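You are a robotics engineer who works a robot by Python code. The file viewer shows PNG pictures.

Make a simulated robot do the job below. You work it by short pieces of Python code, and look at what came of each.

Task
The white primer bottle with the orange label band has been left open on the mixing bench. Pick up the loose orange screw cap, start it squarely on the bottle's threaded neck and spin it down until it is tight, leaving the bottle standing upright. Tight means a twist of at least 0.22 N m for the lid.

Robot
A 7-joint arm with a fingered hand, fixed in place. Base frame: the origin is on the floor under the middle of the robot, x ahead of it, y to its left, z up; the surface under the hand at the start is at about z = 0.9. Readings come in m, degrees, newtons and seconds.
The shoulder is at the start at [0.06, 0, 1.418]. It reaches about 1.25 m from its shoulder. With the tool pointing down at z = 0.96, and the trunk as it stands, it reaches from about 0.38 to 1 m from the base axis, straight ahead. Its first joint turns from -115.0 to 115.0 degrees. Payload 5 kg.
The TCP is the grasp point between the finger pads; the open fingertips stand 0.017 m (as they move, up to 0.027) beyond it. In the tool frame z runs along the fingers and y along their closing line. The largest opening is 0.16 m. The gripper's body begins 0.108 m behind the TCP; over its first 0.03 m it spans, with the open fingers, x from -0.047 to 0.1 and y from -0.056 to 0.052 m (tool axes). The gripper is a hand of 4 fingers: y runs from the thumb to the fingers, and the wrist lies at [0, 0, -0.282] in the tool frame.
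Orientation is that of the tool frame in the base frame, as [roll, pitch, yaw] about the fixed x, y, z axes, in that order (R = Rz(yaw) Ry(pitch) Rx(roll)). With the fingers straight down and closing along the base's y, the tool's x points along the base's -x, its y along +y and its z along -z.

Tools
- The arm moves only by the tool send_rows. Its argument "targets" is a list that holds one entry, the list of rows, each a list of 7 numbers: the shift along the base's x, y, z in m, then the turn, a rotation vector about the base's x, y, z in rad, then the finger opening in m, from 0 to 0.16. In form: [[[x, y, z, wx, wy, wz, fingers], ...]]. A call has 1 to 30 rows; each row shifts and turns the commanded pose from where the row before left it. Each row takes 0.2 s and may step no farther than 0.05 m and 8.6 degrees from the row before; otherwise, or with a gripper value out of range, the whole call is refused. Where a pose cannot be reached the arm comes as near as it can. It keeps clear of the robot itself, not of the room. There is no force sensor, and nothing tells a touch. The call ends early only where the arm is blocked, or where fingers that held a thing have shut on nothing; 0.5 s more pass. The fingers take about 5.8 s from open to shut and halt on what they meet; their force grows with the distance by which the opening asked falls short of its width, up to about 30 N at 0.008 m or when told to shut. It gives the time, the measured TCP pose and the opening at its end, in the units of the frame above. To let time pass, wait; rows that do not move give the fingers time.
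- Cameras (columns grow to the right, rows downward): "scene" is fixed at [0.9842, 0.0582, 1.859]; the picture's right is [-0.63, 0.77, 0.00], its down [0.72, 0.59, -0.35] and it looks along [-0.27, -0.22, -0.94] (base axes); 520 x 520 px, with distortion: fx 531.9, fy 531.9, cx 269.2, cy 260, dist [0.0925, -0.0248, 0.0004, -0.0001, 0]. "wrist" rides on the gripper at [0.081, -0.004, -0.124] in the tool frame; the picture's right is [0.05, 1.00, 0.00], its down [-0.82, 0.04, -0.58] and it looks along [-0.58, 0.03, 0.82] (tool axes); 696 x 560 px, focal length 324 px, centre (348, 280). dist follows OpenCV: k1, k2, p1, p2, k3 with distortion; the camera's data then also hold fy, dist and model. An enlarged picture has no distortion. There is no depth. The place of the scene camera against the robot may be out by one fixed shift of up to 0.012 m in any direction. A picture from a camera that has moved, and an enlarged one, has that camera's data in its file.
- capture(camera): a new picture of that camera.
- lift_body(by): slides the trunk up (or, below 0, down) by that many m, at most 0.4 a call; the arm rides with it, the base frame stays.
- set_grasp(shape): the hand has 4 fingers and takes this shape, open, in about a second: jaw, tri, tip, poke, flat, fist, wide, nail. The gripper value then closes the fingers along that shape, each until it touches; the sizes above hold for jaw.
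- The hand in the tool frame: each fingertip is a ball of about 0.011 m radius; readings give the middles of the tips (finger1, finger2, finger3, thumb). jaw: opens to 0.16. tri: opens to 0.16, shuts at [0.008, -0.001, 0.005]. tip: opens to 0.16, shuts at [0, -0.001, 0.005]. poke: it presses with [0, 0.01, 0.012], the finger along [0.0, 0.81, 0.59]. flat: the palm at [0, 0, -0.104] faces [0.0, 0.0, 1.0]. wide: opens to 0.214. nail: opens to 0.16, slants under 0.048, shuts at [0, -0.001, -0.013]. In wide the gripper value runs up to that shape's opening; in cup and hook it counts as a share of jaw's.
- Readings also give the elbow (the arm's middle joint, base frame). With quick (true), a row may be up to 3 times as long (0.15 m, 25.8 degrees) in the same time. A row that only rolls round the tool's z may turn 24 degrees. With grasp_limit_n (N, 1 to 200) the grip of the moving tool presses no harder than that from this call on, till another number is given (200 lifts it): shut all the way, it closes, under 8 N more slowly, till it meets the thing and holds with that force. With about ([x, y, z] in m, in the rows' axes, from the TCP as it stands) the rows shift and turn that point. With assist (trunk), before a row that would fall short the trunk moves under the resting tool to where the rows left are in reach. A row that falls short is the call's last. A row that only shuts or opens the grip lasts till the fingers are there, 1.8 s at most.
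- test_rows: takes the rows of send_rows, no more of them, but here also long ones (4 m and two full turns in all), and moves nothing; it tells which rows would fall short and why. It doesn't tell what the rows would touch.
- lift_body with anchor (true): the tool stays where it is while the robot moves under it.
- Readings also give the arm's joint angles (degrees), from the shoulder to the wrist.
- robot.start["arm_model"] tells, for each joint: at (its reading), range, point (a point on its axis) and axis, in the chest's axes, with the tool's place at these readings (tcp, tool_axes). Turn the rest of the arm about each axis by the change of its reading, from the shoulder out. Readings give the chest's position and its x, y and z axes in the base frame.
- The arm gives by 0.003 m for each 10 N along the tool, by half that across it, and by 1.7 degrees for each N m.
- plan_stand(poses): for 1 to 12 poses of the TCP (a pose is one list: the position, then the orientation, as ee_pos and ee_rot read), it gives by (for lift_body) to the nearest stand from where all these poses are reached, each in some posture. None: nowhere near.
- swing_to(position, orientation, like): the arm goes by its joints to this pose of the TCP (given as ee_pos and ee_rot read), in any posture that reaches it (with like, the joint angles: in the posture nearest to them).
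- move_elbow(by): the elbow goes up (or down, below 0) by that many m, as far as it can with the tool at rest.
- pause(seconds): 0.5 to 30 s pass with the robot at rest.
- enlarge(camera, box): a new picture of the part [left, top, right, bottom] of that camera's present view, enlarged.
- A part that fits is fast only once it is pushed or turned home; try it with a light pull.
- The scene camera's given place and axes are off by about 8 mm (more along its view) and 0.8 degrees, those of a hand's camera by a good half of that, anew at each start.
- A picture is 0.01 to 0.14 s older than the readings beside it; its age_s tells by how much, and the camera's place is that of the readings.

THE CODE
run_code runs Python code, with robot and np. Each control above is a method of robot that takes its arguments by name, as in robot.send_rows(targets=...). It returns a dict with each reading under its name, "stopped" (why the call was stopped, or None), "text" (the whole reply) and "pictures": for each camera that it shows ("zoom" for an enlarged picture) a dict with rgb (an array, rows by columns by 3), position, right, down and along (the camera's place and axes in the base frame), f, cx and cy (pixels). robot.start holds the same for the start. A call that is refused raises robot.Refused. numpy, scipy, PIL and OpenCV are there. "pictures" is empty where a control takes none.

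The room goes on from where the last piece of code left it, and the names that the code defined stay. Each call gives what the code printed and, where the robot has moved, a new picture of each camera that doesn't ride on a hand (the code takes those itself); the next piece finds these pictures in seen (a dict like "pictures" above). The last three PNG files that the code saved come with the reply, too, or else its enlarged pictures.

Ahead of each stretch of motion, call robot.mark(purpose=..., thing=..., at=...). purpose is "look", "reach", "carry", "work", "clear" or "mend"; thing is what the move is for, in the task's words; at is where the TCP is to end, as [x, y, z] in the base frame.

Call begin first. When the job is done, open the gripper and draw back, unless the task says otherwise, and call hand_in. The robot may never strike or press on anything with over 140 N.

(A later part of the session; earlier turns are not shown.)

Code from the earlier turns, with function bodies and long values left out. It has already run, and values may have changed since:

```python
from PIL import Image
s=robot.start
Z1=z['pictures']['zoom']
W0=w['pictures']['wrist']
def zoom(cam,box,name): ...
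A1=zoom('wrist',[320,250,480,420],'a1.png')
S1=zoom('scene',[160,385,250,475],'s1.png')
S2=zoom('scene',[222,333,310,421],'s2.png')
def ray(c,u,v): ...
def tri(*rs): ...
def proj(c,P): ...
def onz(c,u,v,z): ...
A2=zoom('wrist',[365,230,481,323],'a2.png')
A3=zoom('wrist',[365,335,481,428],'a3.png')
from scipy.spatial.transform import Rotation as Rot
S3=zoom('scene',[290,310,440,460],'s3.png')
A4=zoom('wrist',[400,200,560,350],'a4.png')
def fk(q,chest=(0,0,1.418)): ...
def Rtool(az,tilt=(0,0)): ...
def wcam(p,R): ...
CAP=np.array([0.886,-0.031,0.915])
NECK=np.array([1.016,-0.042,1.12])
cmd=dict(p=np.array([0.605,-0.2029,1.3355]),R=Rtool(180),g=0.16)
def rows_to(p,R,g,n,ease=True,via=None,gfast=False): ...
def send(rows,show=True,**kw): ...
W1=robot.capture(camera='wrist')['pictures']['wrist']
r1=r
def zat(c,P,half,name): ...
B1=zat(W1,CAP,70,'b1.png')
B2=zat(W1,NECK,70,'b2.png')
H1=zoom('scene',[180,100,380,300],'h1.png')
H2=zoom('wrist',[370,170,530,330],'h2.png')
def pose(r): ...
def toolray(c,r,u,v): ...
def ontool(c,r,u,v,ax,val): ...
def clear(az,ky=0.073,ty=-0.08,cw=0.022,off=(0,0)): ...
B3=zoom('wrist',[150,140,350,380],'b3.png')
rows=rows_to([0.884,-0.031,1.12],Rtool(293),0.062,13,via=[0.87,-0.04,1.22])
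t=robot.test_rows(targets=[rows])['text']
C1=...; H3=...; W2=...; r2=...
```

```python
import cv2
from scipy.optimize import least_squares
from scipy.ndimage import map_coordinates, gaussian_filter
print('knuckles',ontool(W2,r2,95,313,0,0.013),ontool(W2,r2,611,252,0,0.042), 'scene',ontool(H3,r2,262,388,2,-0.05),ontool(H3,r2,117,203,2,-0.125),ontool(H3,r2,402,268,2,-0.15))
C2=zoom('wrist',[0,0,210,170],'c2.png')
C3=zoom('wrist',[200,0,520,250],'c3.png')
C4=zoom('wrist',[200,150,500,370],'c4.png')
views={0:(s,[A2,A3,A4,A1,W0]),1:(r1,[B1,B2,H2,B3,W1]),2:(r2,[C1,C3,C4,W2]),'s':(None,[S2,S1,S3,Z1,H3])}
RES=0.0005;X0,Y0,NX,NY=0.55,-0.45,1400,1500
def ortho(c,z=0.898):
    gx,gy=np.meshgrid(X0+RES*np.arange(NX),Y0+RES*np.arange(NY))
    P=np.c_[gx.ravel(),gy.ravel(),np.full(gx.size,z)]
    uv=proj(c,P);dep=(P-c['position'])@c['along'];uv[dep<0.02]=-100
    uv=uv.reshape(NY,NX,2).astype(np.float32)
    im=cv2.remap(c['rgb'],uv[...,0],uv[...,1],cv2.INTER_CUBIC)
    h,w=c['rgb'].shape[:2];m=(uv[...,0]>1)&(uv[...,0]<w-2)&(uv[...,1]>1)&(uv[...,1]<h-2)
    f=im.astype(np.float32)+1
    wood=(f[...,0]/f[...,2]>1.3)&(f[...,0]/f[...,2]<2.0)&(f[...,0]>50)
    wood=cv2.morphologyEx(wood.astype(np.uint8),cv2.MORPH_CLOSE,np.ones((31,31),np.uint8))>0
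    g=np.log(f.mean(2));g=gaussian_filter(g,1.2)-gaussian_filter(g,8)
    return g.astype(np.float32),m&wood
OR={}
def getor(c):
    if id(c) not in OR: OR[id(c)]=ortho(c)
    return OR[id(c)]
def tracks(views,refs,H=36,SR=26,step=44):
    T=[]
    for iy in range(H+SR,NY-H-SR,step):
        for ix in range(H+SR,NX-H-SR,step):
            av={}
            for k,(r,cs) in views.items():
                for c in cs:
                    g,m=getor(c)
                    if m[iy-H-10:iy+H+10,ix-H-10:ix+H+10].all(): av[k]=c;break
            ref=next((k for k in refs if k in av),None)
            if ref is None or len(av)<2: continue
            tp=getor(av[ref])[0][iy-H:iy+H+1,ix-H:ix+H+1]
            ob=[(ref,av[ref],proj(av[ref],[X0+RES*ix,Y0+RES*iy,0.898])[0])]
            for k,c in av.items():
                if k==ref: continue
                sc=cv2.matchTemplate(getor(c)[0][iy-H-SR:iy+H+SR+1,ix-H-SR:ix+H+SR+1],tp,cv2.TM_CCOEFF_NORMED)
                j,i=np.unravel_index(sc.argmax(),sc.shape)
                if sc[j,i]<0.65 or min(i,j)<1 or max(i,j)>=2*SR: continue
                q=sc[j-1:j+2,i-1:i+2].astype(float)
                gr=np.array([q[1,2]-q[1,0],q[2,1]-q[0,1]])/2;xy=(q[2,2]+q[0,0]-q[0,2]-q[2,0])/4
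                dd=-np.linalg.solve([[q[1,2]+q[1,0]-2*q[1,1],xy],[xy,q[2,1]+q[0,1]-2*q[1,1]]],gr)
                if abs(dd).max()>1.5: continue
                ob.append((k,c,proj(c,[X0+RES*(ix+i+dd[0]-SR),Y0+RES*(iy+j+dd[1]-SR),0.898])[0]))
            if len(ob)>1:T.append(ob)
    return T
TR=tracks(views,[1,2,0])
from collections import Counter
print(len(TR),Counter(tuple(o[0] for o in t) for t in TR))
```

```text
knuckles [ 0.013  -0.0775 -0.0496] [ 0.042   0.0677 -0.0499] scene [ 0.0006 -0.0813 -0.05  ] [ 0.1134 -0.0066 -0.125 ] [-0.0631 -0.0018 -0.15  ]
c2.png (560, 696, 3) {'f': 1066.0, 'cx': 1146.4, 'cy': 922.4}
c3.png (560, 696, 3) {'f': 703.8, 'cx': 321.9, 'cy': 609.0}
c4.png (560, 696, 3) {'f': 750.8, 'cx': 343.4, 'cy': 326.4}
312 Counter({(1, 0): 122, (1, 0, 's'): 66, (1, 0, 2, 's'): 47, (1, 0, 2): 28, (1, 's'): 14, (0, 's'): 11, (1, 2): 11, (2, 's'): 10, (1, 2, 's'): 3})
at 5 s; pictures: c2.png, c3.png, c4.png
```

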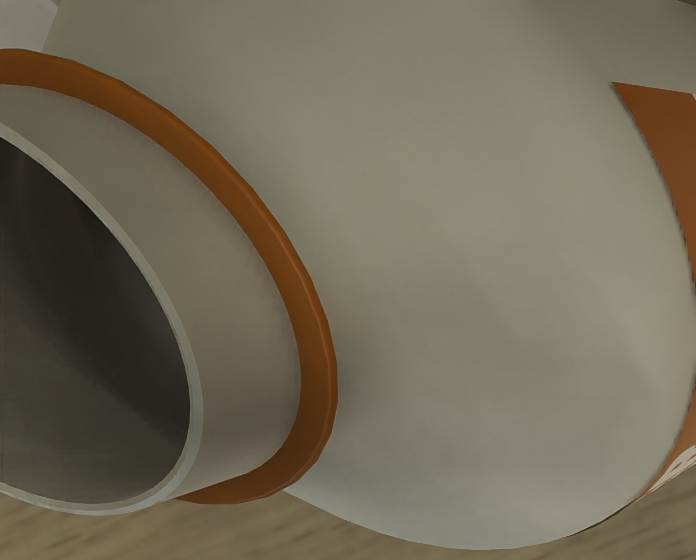

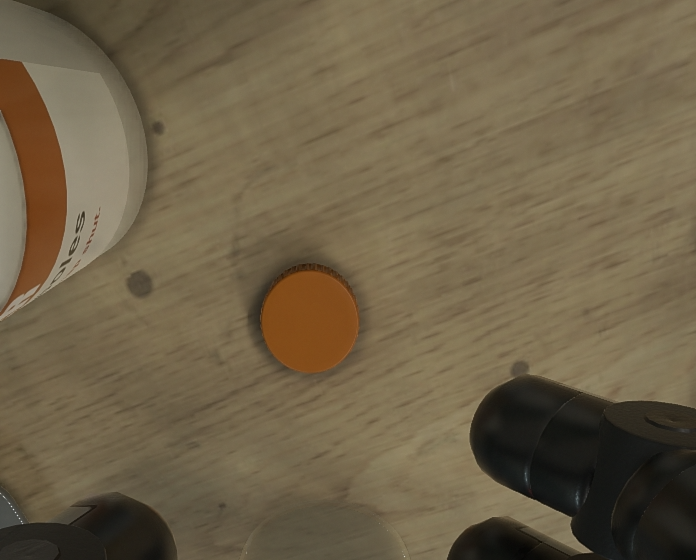

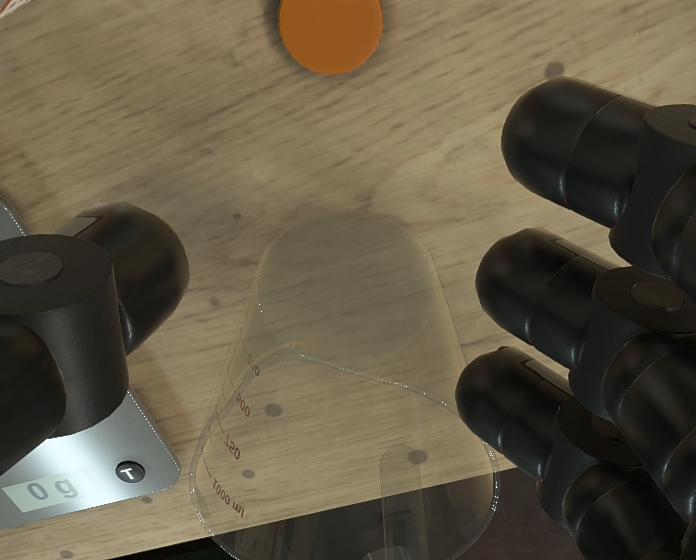

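```python
def corr(c,k,X,r=None):
    c=dict(c)
    if k=='s':
        dR=Rot.from_rotvec(X['s'][3:]);c['position']=c['position']+X['s'][:3]
    else:
        p,R=pose(views[k][0] if r is None else r);e=X.get(k,np.zeros(6))
        E=Rot.from_rotvec(e[3:])
        c['position']=p+e[:3]+E.apply(c['position']-p+R.apply(X['m'][:3]))
        dR=E*Rot.from_rotvec(R.apply(X['m'][3:]))
    for a in('right','down','along'):c[a]=dR.apply(c[a])
    return c
def onzv(c,uv,z):
    uv=np.atleast_2d(uv);d=c['along']+np.outer((uv[:,0]-c['cx'])/c['f'],c['right'])+np.outer((uv[:,1]-c['cy'])/c['f'],c['down'])
    return c['position']+d*((z-c['position'][2])/d[:,2])[:,None]
def edge(c,uv0,half=4,sign=0):
    # refine points on a closed/open curve along normals
    g=gaussian_filter(c['rgb'].astype(float),(0.8,0.8,0));uv0=np.array(uv0);tg=np.gradient(uv0,axis=0);n=np.c_[tg[:,1],-tg[:,0]];n/=np.linalg.norm(n,axis=1)[:,None]
    out=[];ts=np.arange(-half,half+.01,0.25)
    for p,nn in zip(uv0,n):
        if not(half<p[0]<g.shape[1]-half and half<p[1]<g.shape[0]-half):continue
        q=p+np.outer(ts,nn);v=np.stack([map_coordinates(g[...,i],[q[:,1],q[:,0]],order=1) for i in range(3)],1)
        d=np.linalg.norm(np.gradient(gaussian_filter(v,(2,0)),axis=0),axis=1);out.append(q[d.argmax()])
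    return np.array(out)
def ell(pts,n=48):
    (cx,cy),(a,b),th=cv2.fitEllipse(np.array(pts,np.float32));t=np.linspace(0,2*np.pi,n,endpoint=False);th=np.radians(th)
    return np.c_[cx+a/2*np.cos(t)*np.cos(th)-b/2*np.sin(t)*np.sin(th),cy+a/2*np.cos(t)*np.sin(th)+b/2*np.sin(t)*np.cos(th)]
def eedge(c,pts):
    e=edge(c,ell(pts),2.5);return edge(c,ell(e),1.5)
circ={'neck':[(0,A3,eedge(A3,[(311,405),(443,400),(377,364),(377,442),(330,433),(425,374),(330,378),(425,428)])),
 (1,B2,eedge(B2,[(265,268),(424,286),(335,223),(355,330),(290,232),(400,320),(290,309),(400,244)])),
 ('s',S1,eedge(S1,[(109,245),(288,246),(199,156),(198,336),(135,183),(262,309),(262,183),(135,309)])),
 (2,C2,np.array([(0,123),(100,199),(160,279),(192,350),(203,410),(186,480),(150,506),(100,515),(50,509),(0,493)],float))],
 'cap':[(0,A2,eedge(A2,[(300,274),(430,262),(372,215),(358,320),(320,235),(410,301),(318,308),(412,227)])),
 (1,B1,eedge(B1,[(278,278),(415,278),(347,214),(346,342),(298,233),(395,323),(298,323),(395,233)])),
 (2,C1,eedge(C1,[(252,264),(425,268),(337,175),(340,357),(277,201),(400,331),(279,330),(399,202)])),
 ('s',S2,eedge(S2,[(177,262),(326,261),(251,187),(251,336),(198,209),(304,314),(198,314),(304,209)]))]}
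def BA(TR,circ,extra=None,sp=0.0004,sr=0.08):
    keys=['m','s']+[k for k in views if k!='s'];cn=list(circ)
    groups={}
    for ti,t in enumerate(TR):
        for k,c,uv in t: groups.setdefault(id(c),[k,c,[],[]]);groups[id(c)][2].append(ti);groups[id(c)][3].append(uv)
    cnt=np.array([len(t) for t in TR])
    def un(x):
        X={k:x[6*i:6*i+6] for i,k in enumerate(keys)};o=6*len(keys);X['z']=x[o]
        for i,n in enumerate(cn):X[n]=x[o+1+4*i:o+5+4*i]
        return X
    def f(x,det=False):
        X=un(x);res=[X['m'][:3]/0.003,X['m'][3:]/np.radians(0.35),X['s'][:3]/0.01,X['s'][3:]/np.radians(0.7)]
        for k in keys[2:]:res+=[X[k][:3]/sp,X[k][3:]/np.radians(sr)]
        M=np.zeros((len(TR),2));Ps=[]
        for k,c,ti,uv in groups.values():
            P=onzv(corr(c,k,X),np.array(uv),X['z'])[:,:2];M[ti]+=P;Ps.append((ti,P))
        M/=cnt[:,None]
        rob=lambda e:np.sign(e)*np.sqrt(np.log1p(e*e))
        e=np.concatenate([(P-M[ti]).ravel() for ti,P in Ps]);res.append(rob(e/0.0004))
        if det:print('table median',np.median(abs(e)))
        for n in cn:
            for k,c,uv in circ[n]:
                e=np.linalg.norm(onzv(corr(c,k,X),uv,X[n][2])[:,:2]-X[n][:2],axis=1)-X[n][3];res.append(rob(e/0.0004)*np.sqrt(12/len(e)))
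                if det:print(n,k,e.mean().round(5),e.std().round(5))
        if extra:res.append(extra(X))
        return np.concatenate(res)
    x0=np.r_[np.zeros(6*len(keys)),0.898,*NECK,0.02,*CAP,0.022]
    o=least_squares(f,x0,x_scale=0.001);f(o.x,True);sd=un(np.sqrt(np.diag(np.linalg.inv(o.jac.T@o.jac))));X=un(o.x)
    for k in X:print(k,np.round(X[k],4),'+-',np.round(sd[k],4))
    return X
np.set_printoptions(suppress=True,linewidth=150)
X=BA(TR,circ)
h=corr(H3,'s',X)
print('scene',ontool(h,r2,262,388,2,-0.05),ontool(h,r2,280,392,2,-0.05),ontool(h,r2,237,380,2,-0.05),ontool(h,r2,117,203,2,-0.125),ontool(h,r2,124,179,2,-0.125),ontool(h,r2,402,268,2,-0.15))
```

```text
table median 9.627436155607016e-05
neck 0 -0.00039 0.0006
neck 1 0.0 0.00019
neck s 0.00044 0.00059
neck 2 -1e-05 0.00012
cap 0 4e-05 8e-05
cap 1 -0.0 0.00011
cap 2 -8e-05 0.0001
cap s 6e-05 0.00014
m [-0.0022  0.005  -0.0014  0.0086 -0.0003  0.0018] +- [0.0007 0.0007 0.0029 0.0009 0.0009 0.0033]
s [-0.002   0.0005 -0.0154 -0.0018 -0.0013 -0.0081] +- [0.0018 0.0013 0.0031 0.001  0.0018 0.0033]
0 [ 0.0001 -0.0001  0.0001 -0.003  -0.0015 -0.0004] +- [0.0004 0.0004 0.0003 0.0009 0.0009 0.0008]
1 [-0.0002  0.0001 -0.0001 -0.0014  0.001  -0.0011] +- [0.0003 0.0003 0.0002 0.0009 0.0009 0.0008]
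2 [ 0.     -0.      0.0001 -0.0011  0.0029  0.0013] +- [0.0004 0.0004 0.0003 0.001  0.0011 0.0008]
z 0.9007 +- 0.0031
neck [ 1.0137 -0.0421  1.1238  0.0191] +- [0.0009 0.0011 0.003  0.0001]
cap [ 0.887  -0.0312  0.917   0.0216] +- [0.0006 0.0007 0.0031 0.0001]
scene [-0.0004 -0.0806 -0.05  ] [-0.012  -0.0798 -0.05  ] [ 0.0162 -0.0802 -0.05  ] [ 0.1087 -0.007  -0.125 ] [ 0.1096  0.0082 -0.125 ] [-0.0635 -0.0038 -0.15  ]
at 5 s; pictures: none, as the robot has not moved
```

```python
C5=zoom('wrist',[380,160,580,340],'c5.png')
def sph(c,Pw,rad,n=60):
    d=Pw-c['position'];D=np.linalg.norm(d);d/=D;a=np.cross(d,[0,1,0.1]);a/=np.linalg.norm(a);b=np.cross(d,a);t=np.linspace(0,2*np.pi,n)
    return proj(c,c['position']+d+np.tan(np.arcsin(rad/D))*(np.outer(np.cos(t),a)+np.outer(np.sin(t),b)))
def draw(c,curves,name,sc=2):
    im=cv2.resize(c['rgb'],None,fx=sc,fy=sc,interpolation=cv2.INTER_CUBIC);im=(255*(im/255.)**0.7).astype(np.uint8)
    for cu in curves:
        for u,v in cu:
            if abs(u)<5000 and abs(v)<5000: cv2.circle(im,(int(round(u*sc)),int(round(v*sc))),1,(0,255,0),-1)
    Image.fromarray(im).save(name)
p,R=pose(r2);c=corr(C4,2,X)
tips=np.array([[0.03,0.04,0.006],[0,0.04,0.006],[-0.03,0.04,0.006],[0,-0.0398,0.0025]])
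draw(c,[sph(c,p+R.apply(t),0.011) for t in tips],'o1.png')
```

```text
c5.png (560, 696, 3) {'f': 1006.8, 'cx': -62.7, 'cy': 373.3}
at 5 s; pictures: c5.png, o1.png
```

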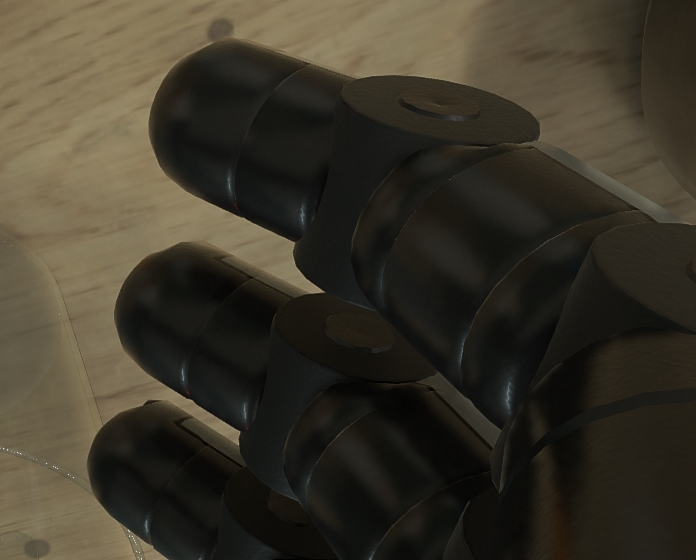

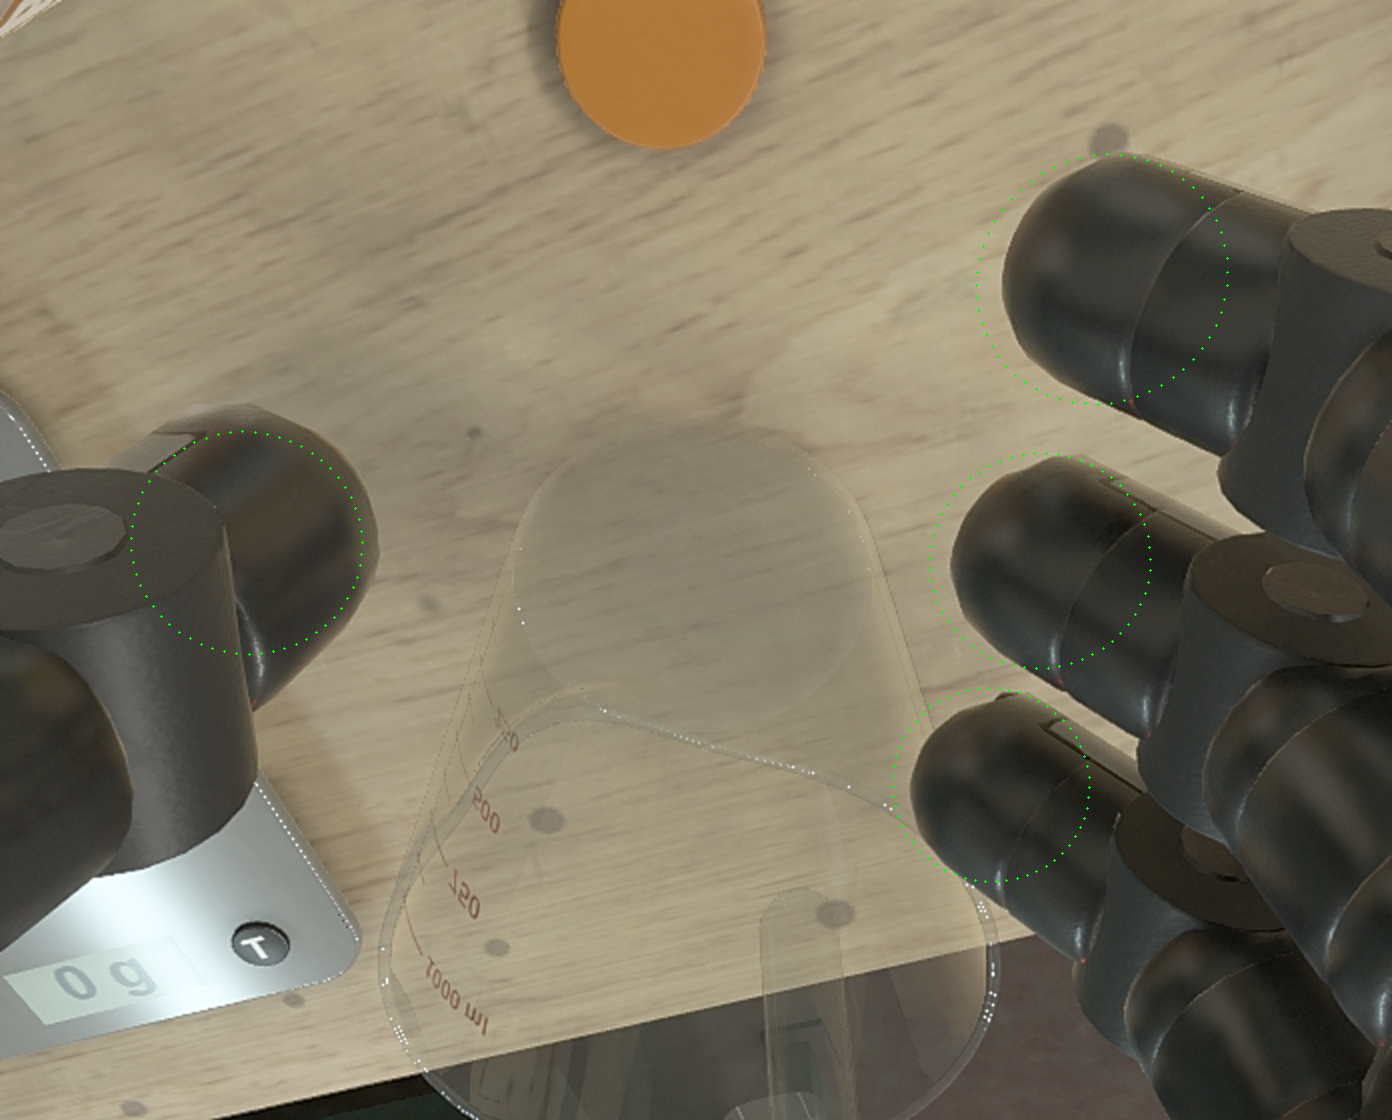

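```python
a1=corr(A1,0,X);z1=corr(Z1,'s',X)
BL,e=tri(ray(z1,86,94),ray(a1,190.5,416));print(BL,e)
def circle(c,xy,z,rad,n=90):
    t=np.linspace(0,2*np.pi,n);return proj(c,np.c_[xy[0]+rad*np.cos(t),xy[1]+rad*np.sin(t),np.full(n,z)])
N=X['neck']
draw(a1,[circle(a1,b,z,0.0425) for b in(BL,N) for z in(0.905,0.97,1.04,1.055)],'o1.png')
draw(z1,[circle(z1,b,z,0.0425) for b in(BL,N) for z in(0.905,1.055)]+[circle(z1,N,N[2],0.0198)],'o2.png')
H4=zoom('scene',[150,270,240,360],'h4.png')
```

```text
[ 0.94936806 -0.17682028  1.12670649] [0.0001, 0.0001]
h4.png (520, 520, 3) {'f': 3084.0, 'cx': 688.2, 'cy': -57.6}
at 5 s; pictures: o1.png, o2.png, h4.png
```

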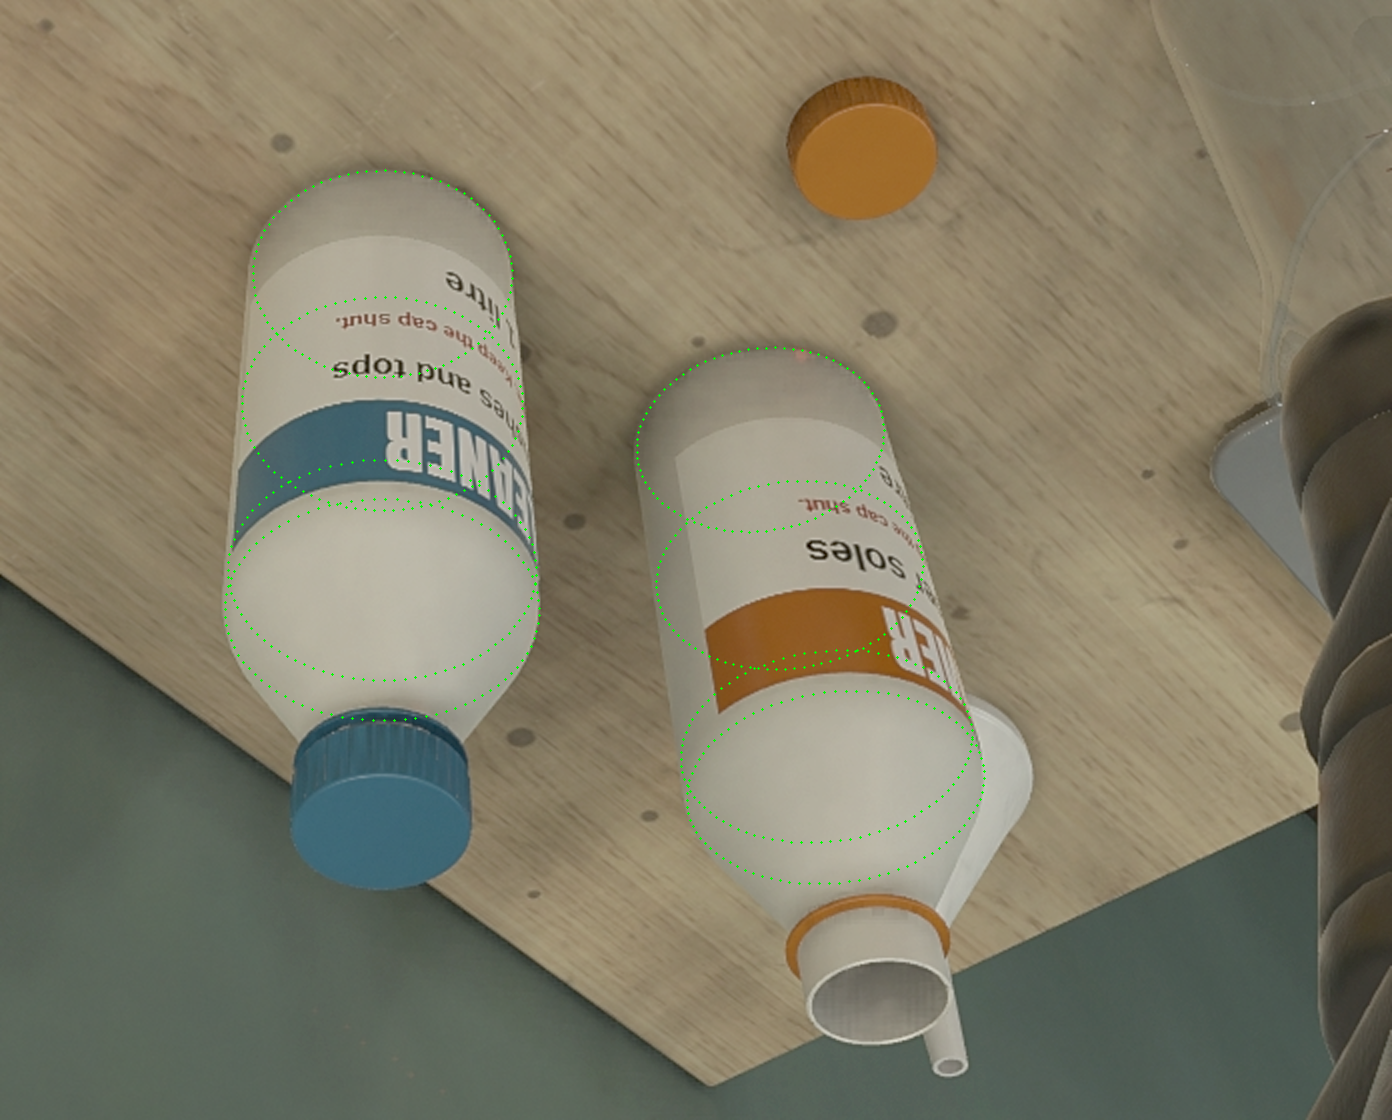

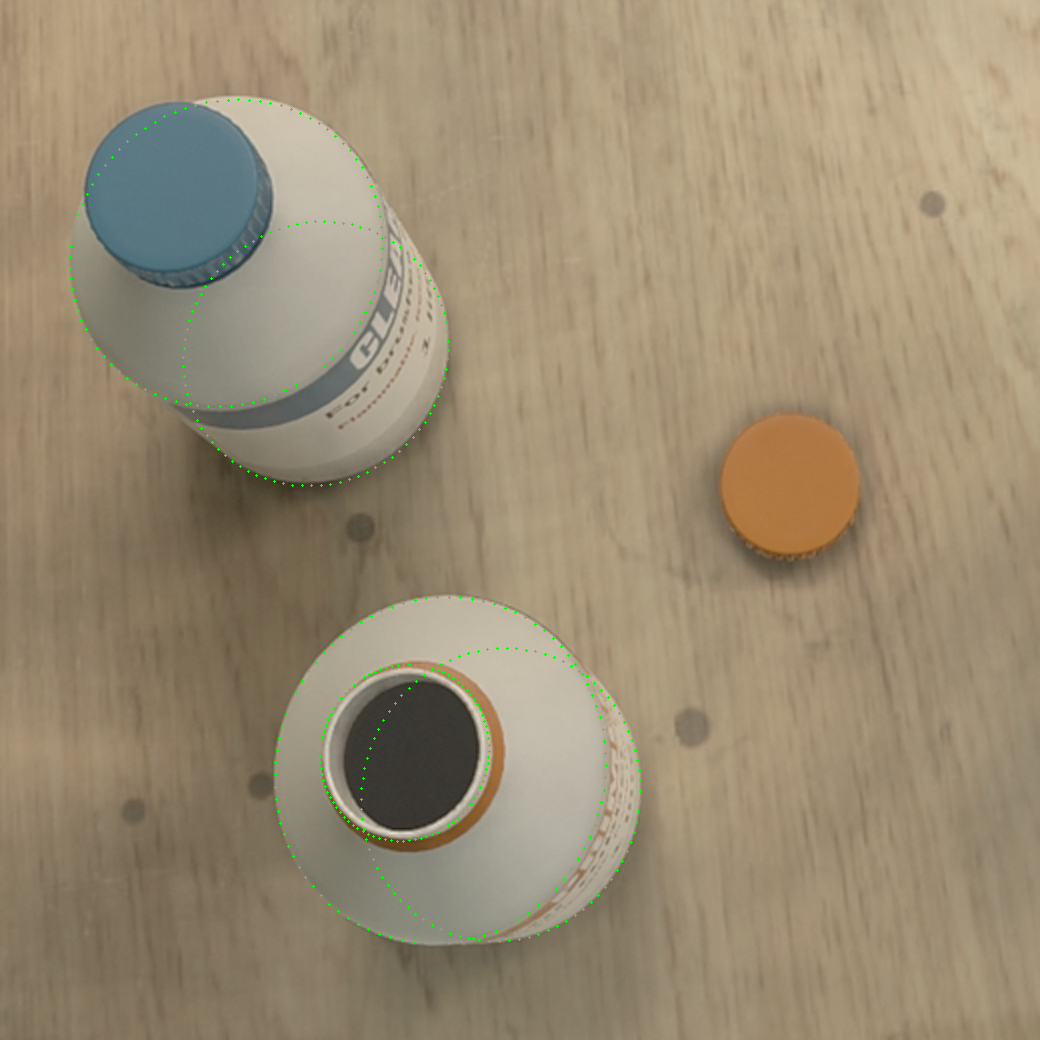

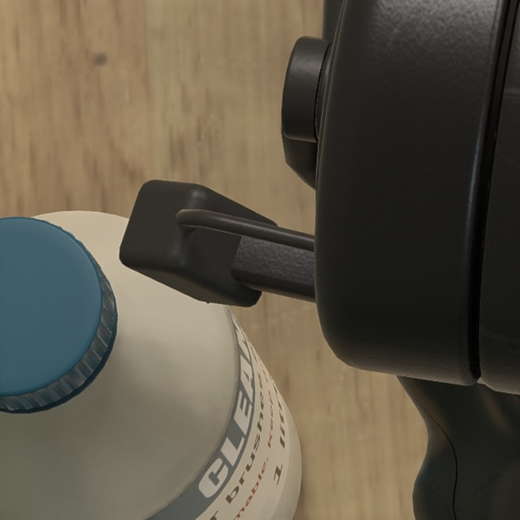

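```python
robot.mark(purpose='reach',thing='orange screw cap',at=[0.887,-0.0312,0.9165])
rows=rows_to([0.885,-0.031,0.945],Rtool(293),0.062,10,via=[0.878,-0.03,1.03])
t=robot.test_rows(targets=[rows])['text'];print(t)
if t.startswith('every'):
    r3=send(rows)
    W3=robot.capture(camera='wrist')['pictures']['wrist'];Image.fromarray(W3['rgb']).save('w3.png')
    D1=zat(W3,CAP,130,'d1.png')
    H5=zoom('scene',[110,260,380,480],'h5.png')
```

```text
every row is in reach
fingertips at the last pose, as now bent (base frame): [[0.86, -0.074, 0.939], [0.848, -0.047, 0.939], [0.837, -0.019, 0.939], [0.922, -0.015, 0.942]]
clock: 8.0
ee_pos: [0.8865, -0.0302, 0.9434]
ee_rot: [-179.9, 0.0, -67.0]
finger_gap: 0.0618
shape: jaw
fingertips: [[0.03, 0.0419, 0.0057], [-0.0002, 0.0414, 0.0057], [-0.0296, 0.0413, 0.0058], [-0.0006, -0.0425, 0.0044]]
joint angles: [28.1, 84.2, 53.5, 66.8, -67.7, 59.7, -172.3]
elbow: [0.517, -0.2059, 1.4427]
joints allow a turn about the tool's z of: [360.0, 0.0]
trunk travel left (down, up): [-0.773, 0.217]
chest position: [-0.0021, 0.0005, 1.4194]
chest axes: [[1.0, 0.0, 0.0], [0.0, 1.0, 0.0], [0.0, 0.0, 1.0]]
stopped None cmd [ 0.885 -0.031  0.945] [-180.    0.  -67.]
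d1.png (560, 696, 3) {'f': 866.3, 'cx': 345.3, 'cy': 391.1}
h5.png (520, 520, 3) {'f': 1031.2, 'cx': 306.0, 'cy': 49.9}
at 8 s; pictures: scene, w3.png, d1.png, h5.png
```

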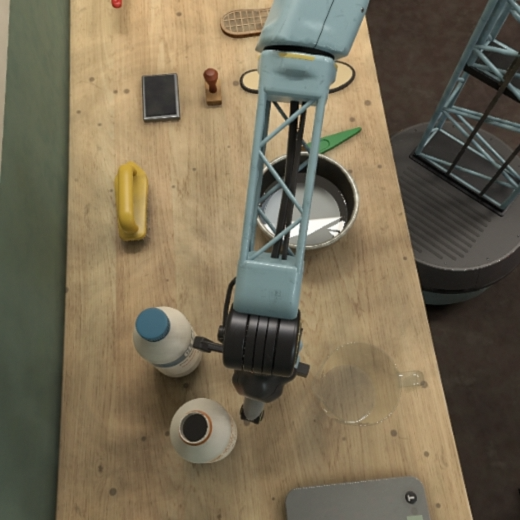

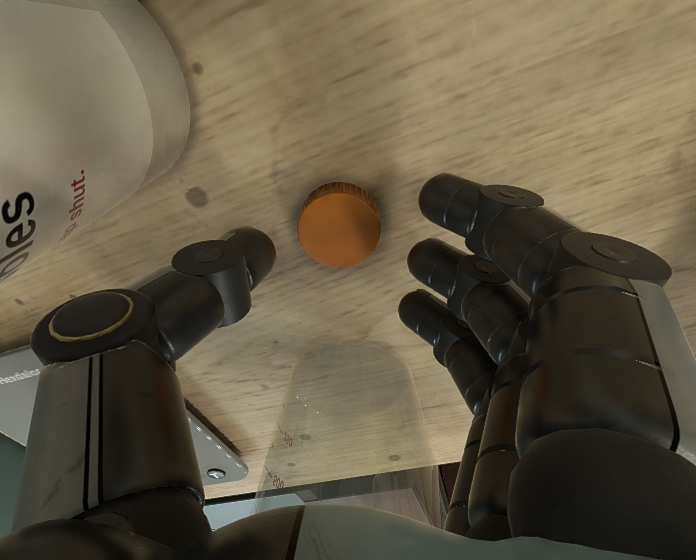

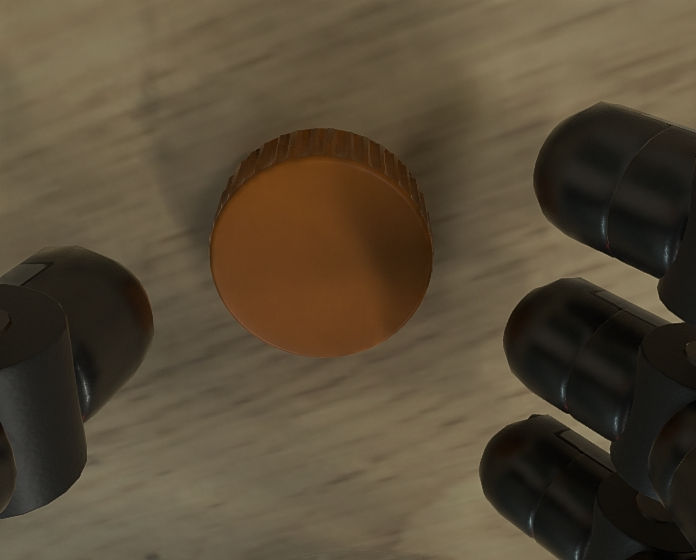

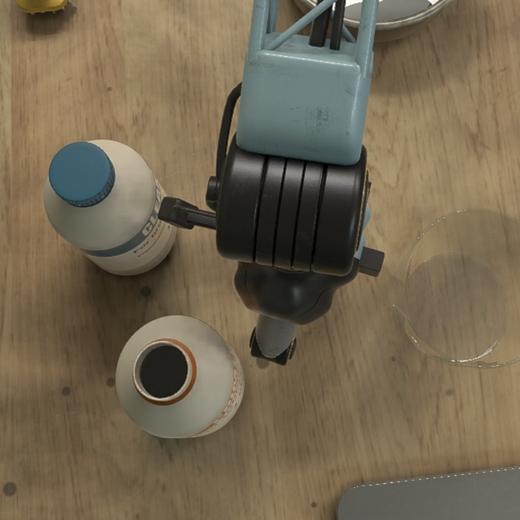

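```python
views[3]=(r3,[D1,W3])
circ['cap'].append((3,D1,eedge(D1,[(210,255),(433,258),(322,156),(322,357),(243,185),(401,328),(243,327),(401,186)])))
# neck: use the outer edge as picked by eye in every view
circ['neck']=[(0,A3,ell([(311,405),(443,400),(377,364),(377,442),(330,432),(424,374),(330,377),(424,428)])),
 (1,B2,edge(B2,ell([(265,268),(424,286),(335,223),(355,330),(290,232),(400,320),(290,309),(400,244)]),1.0)),
 ('s',S1,ell([(109,245),(288,246),(199,156),(198,336),(135,183),(262,309),(262,183),(135,309)])),circ['neck'][3]]
TR=tracks(views,[2,1,0]);print(len(TR),sum(any(o[0]==3 for o in t) for t in TR))
X=BA(TR,circ,sp=0.0006,sr=0.1)
p,R=pose(r3);print('true tcp',p+X[3][:3],'cap-tcp',X['cap'][:3]-p-X[3][:3])
```

```text
326 48
table median 9.4002420310213e-05
neck 0 -0.00024 0.0005
neck 1 5e-05 0.00012
neck s 0.00037 0.00062
neck 2 -5e-05 0.00012
cap 0 4e-05 9e-05
cap 1 -1e-05 0.00012
cap 2 -8e-05 0.00011
cap s 5e-05 0.00014
cap 3 2e-05 0.00017
m [-0.0022  0.0045 -0.0014  0.008  -0.0006 -0.0004] +- [0.0008 0.0008 0.0029 0.001  0.001  0.0039]
s [-0.0004  0.0021 -0.0147 -0.0025 -0.0003 -0.0061] +- [0.0018 0.0014 0.0031 0.0011 0.0017 0.0039]
0 [ 0.0001 -0.0002  0.0002 -0.0036 -0.0013 -0.0006] +- [0.0005 0.0005 0.0004 0.0011 0.001  0.0009]
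1 [-0.0001  0.0003 -0.0001 -0.0018  0.001  -0.0013] +- [0.0005 0.0004 0.0004 0.001  0.001  0.0009]
2 [ 0.0004  0.0003 -0.0004 -0.0014  0.0021  0.0012] +- [0.0004 0.0004 0.0003 0.001  0.0011 0.0009]
3 [-0.0004 -0.0004  0.0004  0.0005  0.0014  0.0006] +- [0.0004 0.0004 0.0005 0.0011 0.0013 0.001 ]
z 0.8993 +- 0.003
neck [ 1.0147 -0.0412  1.1229  0.0192] +- [0.0008 0.0012 0.0029 0.0001]
cap [ 0.8876 -0.0307  0.9155  0.0216] +- [0.0006 0.0008 0.003  0.0001]
true tcp [ 0.88610243 -0.03062239  0.94381057] cap-tcp [ 0.00153682 -0.00004124 -0.02830855]
at 8 s; pictures: none, as the robot has not moved
```

```python
rows=rows_to([0.8866,-0.0309,0.9167],Rtool(293),0.056,4)+[[0,0,0,0,0,0,0.035]]
r4=send(rows)
W4=robot.capture(camera='wrist')['pictures']['wrist'];Image.fromarray(W4['rgb']).save('w4.png')
E1=zoom('wrist',[210,150,470,360],'e1.png')
```

```text
clock: 10.4
ee_pos: [0.8879, -0.0297, 0.9185]
ee_rot: [179.9, 0.0, -67.0]
finger_gap: 0.0347
shape: jaw
fingertips: [[0.0305, 0.0176, 0.002], [-0.0005, 0.0362, 0.007], [-0.0298, 0.0184, 0.0032], [-0.0001, -0.0253, 0.0019]]
joint angles: [27.7, 86.8, 54.2, 64.7, -69.6, 59.8, -172.6]
elbow: [0.519, -0.2027, 1.4219]
joints allow a turn about the tool's z of: [360.0, 0.0]
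trunk travel left (down, up): [-0.773, 0.217]
chest position: [0.0006, 0.0006, 1.4168]
chest axes: [[1.0, 0.0001, 0.0001], [-0.0001, 1.0, -0.0001], [-0.0001, 0.0001, 1.0]]
stopped None cmd [ 0.8866 -0.0309  0.9167] [-180.    0.  -67.]
e1.png (560, 696, 3) {'f': 862.9, 'cx': 369.3, 'cy': 346.7}
at 10 s; pictures: scene, w4.png, e1.png
```

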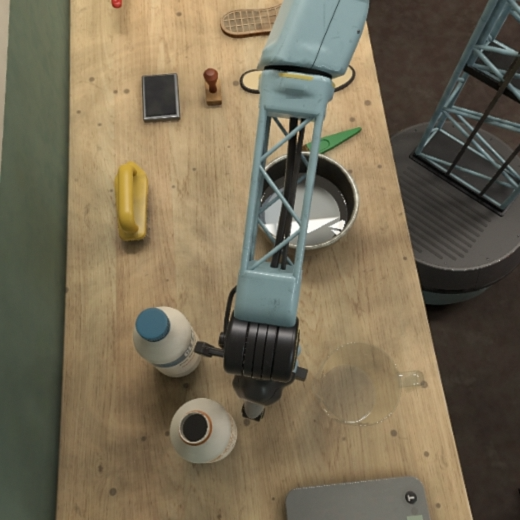

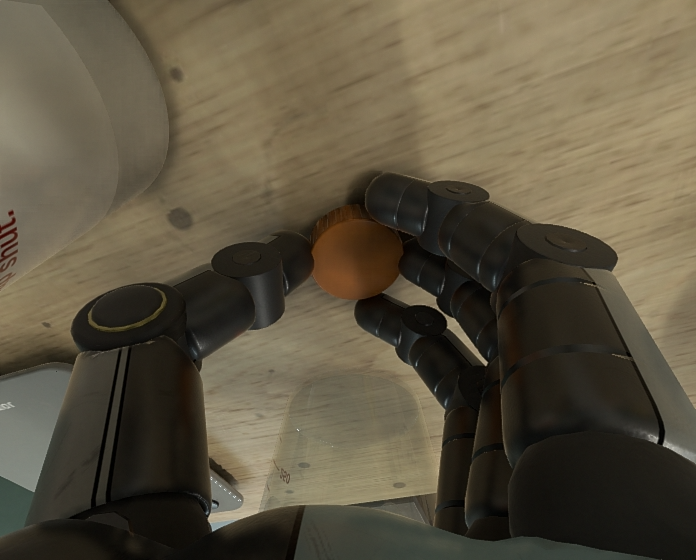

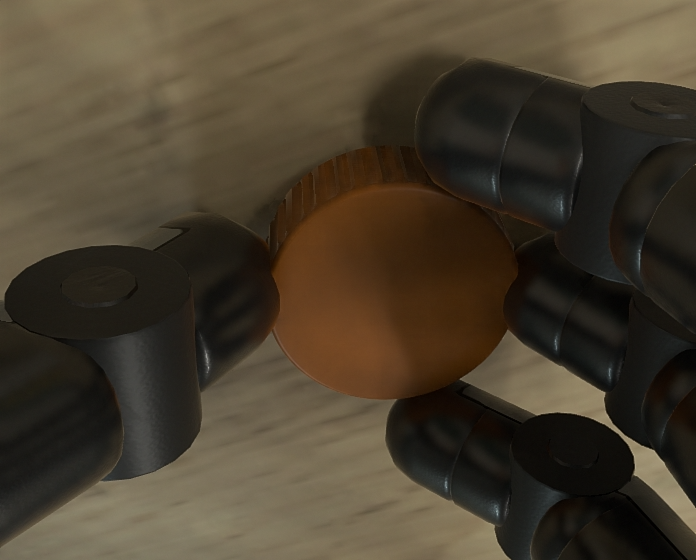

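```python
robot.mark(purpose='carry',thing='orange screw cap',at=[1.018,-0.042,1.14])
rows=[[0,0,dz,0,0,0,0.035] for dz in(0.003,0.005,0.007,0.008,0.007)]
r5=send(rows)
W5=robot.capture(camera='wrist')['pictures']['wrist'];Image.fromarray(W5['rgb']).save('w5.png')
E2=zoom('wrist',[270,185,440,322],'e2.png')
```

```text
clock: 11.9
ee_pos: [0.8866, -0.0317, 0.9466]
ee_rot: [-179.9, 0.0, -67.0]
finger_gap: 0.0358
shape: jaw
fingertips: [[0.0304, 0.0258, 0.0048], [-0.0005, 0.0327, 0.0075], [-0.0299, 0.025, 0.0057], [0.0, -0.0295, 0.004]]
joint angles: [28.5, 84.4, 54.5, 66.9, -68.5, 60.3, -172.2]
elbow: [0.5166, -0.2077, 1.4392]
joints allow a turn about the tool's z of: [360.0, 0.0]
trunk travel left (down, up): [-0.773, 0.217]
chest position: [0.0009, 0.0005, 1.4167]
chest axes: [[1.0, 0.0, -0.0002], [0.0, 1.0, 0.0], [0.0002, 0.0, 1.0]]
stopped None cmd [ 0.8866 -0.0309  0.9467] [-180.    0.  -67.]
e2.png (560, 696, 3) {'f': 1322.8, 'cx': 319.4, 'cy': 388.3}
at 12 s; pictures: scene, w5.png, e2.png
```

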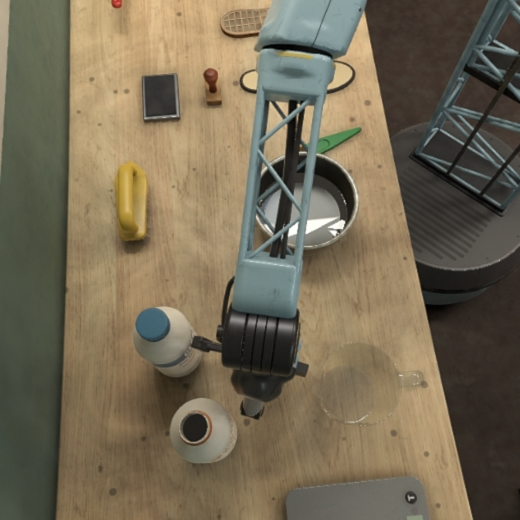

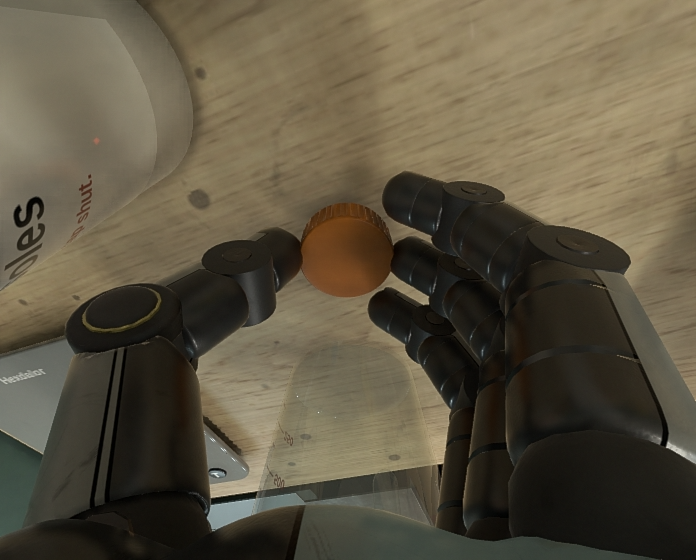

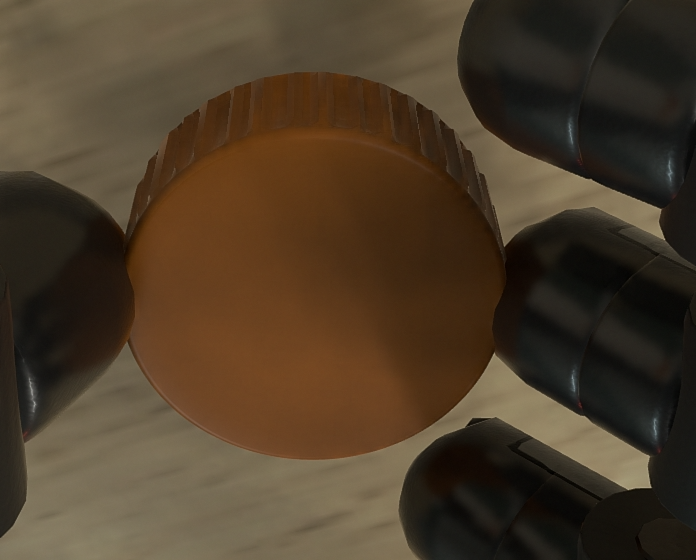

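```python
def toolcam(c,r):
    c=corr(c,None,X,r);p,R=pose(r);c['position']=R.inv().apply(c['position']-p)
    for a in('right','down','along'):c[a]=R.inv().apply(c[a])
    return c
_tc=[toolcam(c,r) for c,r in((W0,s),(W1,r1),(W2,r2),(W3,r3),(W4,r4),(W5,r5))]
TC={k:np.mean([t[k] for t in _tc],0) for k in('position','right','down','along')};print(TC,np.std([t['position'] for t in _tc],0))
def tcam(c): return {**c,**TC}
def capcirc(x,dz,rad,n=72):
    t=np.linspace(0,2*np.pi,n,endpoint=False)
    return x[:3]+Rot.from_rotvec([x[3],x[4],0]).apply(np.c_[rad*np.cos(t),rad*np.sin(t),np.full(n,dz)])
def capfit(c,top,bot=None,rad=0.0216,rb=0.0222,h=0.0162):
    c=tcam(c)
    def rr(x,uv,dz,rad):
        Q=Rot.from_rotvec([x[3],x[4],0]).inv();cc=dict(c);cc['position']=Q.apply(c['position']-x[:3])
        for a in('right','down','along'):cc[a]=Q.apply(c[a])
        return np.linalg.norm(onzv(cc,np.array(uv,float),dz)[:,:2],axis=1)-rad
    f=lambda x:np.r_[rr(x,top,0,rad),[] if bot is None else 2*rr(x,bot,h,rb)]*1000
    o=least_squares(f,[0,0,0.002,0,0],x_scale=0.001,loss='soft_l1',f_scale=0.2)
    print('cap top in tool',o.x[:3].round(4),'tilt',np.degrees(o.x[3:]).round(1),'rms mm',np.std(o.fun).round(2));return o.x
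top=eedge(E2,[(315,127),(230,143),(170,183),(130,245),(135,355),(175,411),(240,448),(315,459),(390,446),(450,408),(490,355),(503,255),(460,183),(400,145)])
bot=[(315,72),(250,82),(200,108),(160,150),(380,81),(430,108),(470,152)]
capfit(E2,top);xc=capfit(E2,top,bot)
print('on bench:');capfit(D1,circ['cap'][-1][2]);capfit(D1,circ['cap'][-1][2],[(322,128),(280,135),(245,158),(365,137),(400,160)])
draw(E2,[proj(tcam(E2),capcirc(xc,0,0.0216)),proj(tcam(E2),capcirc(xc,0.0162,0.0222))],'o1.png')
```

```text
{'position': array([ 0.07954384,  0.0003125 , -0.12503987]), 'right': array([0.05159955, 0.99862454, 0.00813355]), 'down': array([-0.81476344,  0.04680218, -0.57793406]), 'along': array([-0.57751541,  0.02317265,  0.81603875])} [0.00036277 0.00049596 0.00074578]
cap top in tool [0.001  0.0028 0.0017] tilt [ 1.7 -1.1] rms mm 0.05
cap top in tool [0.0001 0.0028 0.0032] tilt [ 1.  -2.8] rms mm 0.2
on bench:
cap top in tool [ 0.002  -0.0015  0.0269] tilt [1.6 0.5] rms mm 0.06
cap top in tool [ 0.0011 -0.0015  0.0287] tilt [ 1.4 -1.6] rms mm 0.2
at 12 s; pictures: o1.png
```

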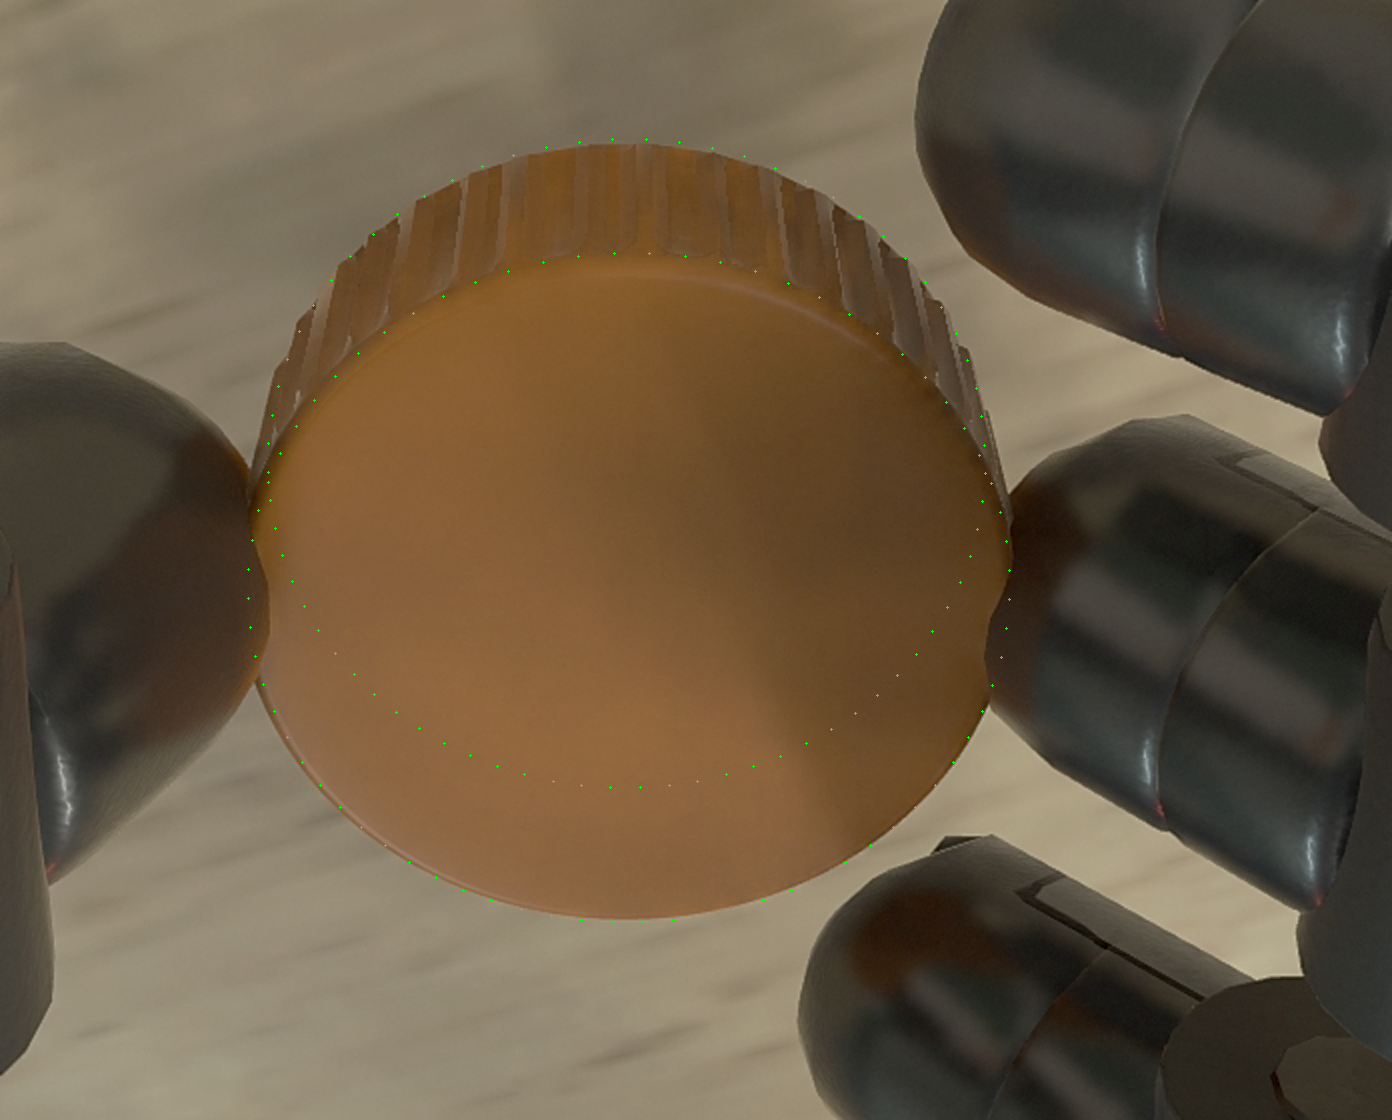

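```python
from scipy.interpolate import CubicSpline, PchipInterpolator
def rows_path(pts,azs,n,g):
    pts=np.array(pts,float);sL=np.r_[0,np.cumsum(np.linalg.norm(np.diff(pts,axis=0),axis=1))];sL/=sL[-1]
    cs=CubicSpline(sL,pts,bc_type='natural');ca=PchipInterpolator(sL,azs);rows=[];pp=cmd['p'];RR=cmd['R']
    for i in range(1,n+1):
        t=i/n;u=0.3*t+0.7*(3*t*t-2*t**3);q=cs(u);Q=Rtool(float(ca(u)))
        rows.append([*map(float,q-pp),*map(float,(Q*RR.inv()).as_rotvec()),g]);pp=q;RR=Q
    return rows
NK=np.array([1.0143,-0.0416,1.123]);off=np.array([0.0005,0.0023,0])
tg=NK-Rtool(257).apply(off);tg[2]=1.152
rows=rows_path([cmd['p'],[0.883,-0.030,1.03],[0.892,-0.031,1.11],[0.932,-0.035,1.158],[0.985,-0.04,1.162],tg],[293,292,286,272,261,257],18,0.035)
print((cmd['p']+np.cumsum(np.array(rows)[:,:3],0)).round(3))
t=robot.test_rows(targets=[rows+[[0,0,-0.025,0,0,0,0.035]]+[[0,0,0,0,0,np.radians(-80),0.035]]*4])['text'];print(t)
if t.startswith('every'):
    r6=send(rows)
    W6=robot.capture(camera='wrist')['pictures']['wrist'];Image.fromarray(W6['rgb']).save('w6.png')
    F0=zoom('wrist',[130,0,560,250],'f0.png')
    F1=zoom('wrist',[250,155,440,308],'f1.png')
```

```text
[[ 0.886 -0.031  0.954]
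 [ 0.886 -0.031  0.965]
 [ 0.885 -0.03   0.978]
 [ 0.884 -0.03   0.995]
 [ 0.884 -0.03   1.014]
 [ 0.883 -0.03   1.035]
 [ 0.883 -0.03   1.057]
 [ 0.885 -0.03   1.08 ]
 [ 0.89  -0.031  1.103]
 [ 0.899 -0.032  1.125]
 [ 0.913 -0.033  1.144]
 [ 0.931 -0.035  1.157]
 [ 0.95  -0.037  1.163]
 [ 0.969 -0.039  1.164]
 [ 0.986 -0.04   1.162]
 [ 1.    -0.041  1.158]
 [ 1.01  -0.041  1.154]
 [ 1.017 -0.042  1.152]]
every row is in reach
fingertips at the last pose, as now bent (base frame): [[1.007, -0.08, 1.122], [0.988, -0.056, 1.12], [0.981, -0.026, 1.121], [1.043, -0.028, 1.123]]
clock: 16.1
ee_pos: [1.016, -0.0409, 1.1507]
ee_rot: [179.9, -0.2, -102.9]
finger_gap: 0.0349
shape: jaw
fingertips: [[0.0296, 0.0275, 0.0058], [-0.0005, 0.0327, 0.0075], [-0.0298, 0.0268, 0.0056], [-0.0005, -0.0311, 0.0051]]
joint angles: [11.9, 82.6, 55.9, 23.9, -55.8, 84.0, -159.3]
elbow: [0.5543, -0.0672, 1.4558]
joints allow a turn about the tool's z of: [330.0, -10.0]
trunk travel left (down, up): [-0.773, 0.217]
chest position: [0.0008, 0.0003, 1.4173]
chest axes: [[1.0, -0.0001, 0.0], [0.0001, 1.0, 0.0002], [0.0, -0.0002, 1.0]]
stopped None cmd [ 1.0167 -0.0416  1.152 ] [-180.    0. -103.]
f0.png (560, 696, 3) {'f': 523.8, 'cx': 352.9, 'cy': 453.2}
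f1.png (560, 696, 3) {'f': 1184.4, 'cx': 359.0, 'cy': 457.5}
at 16 s; pictures: scene, w6.png, f0.png, f1.png
```

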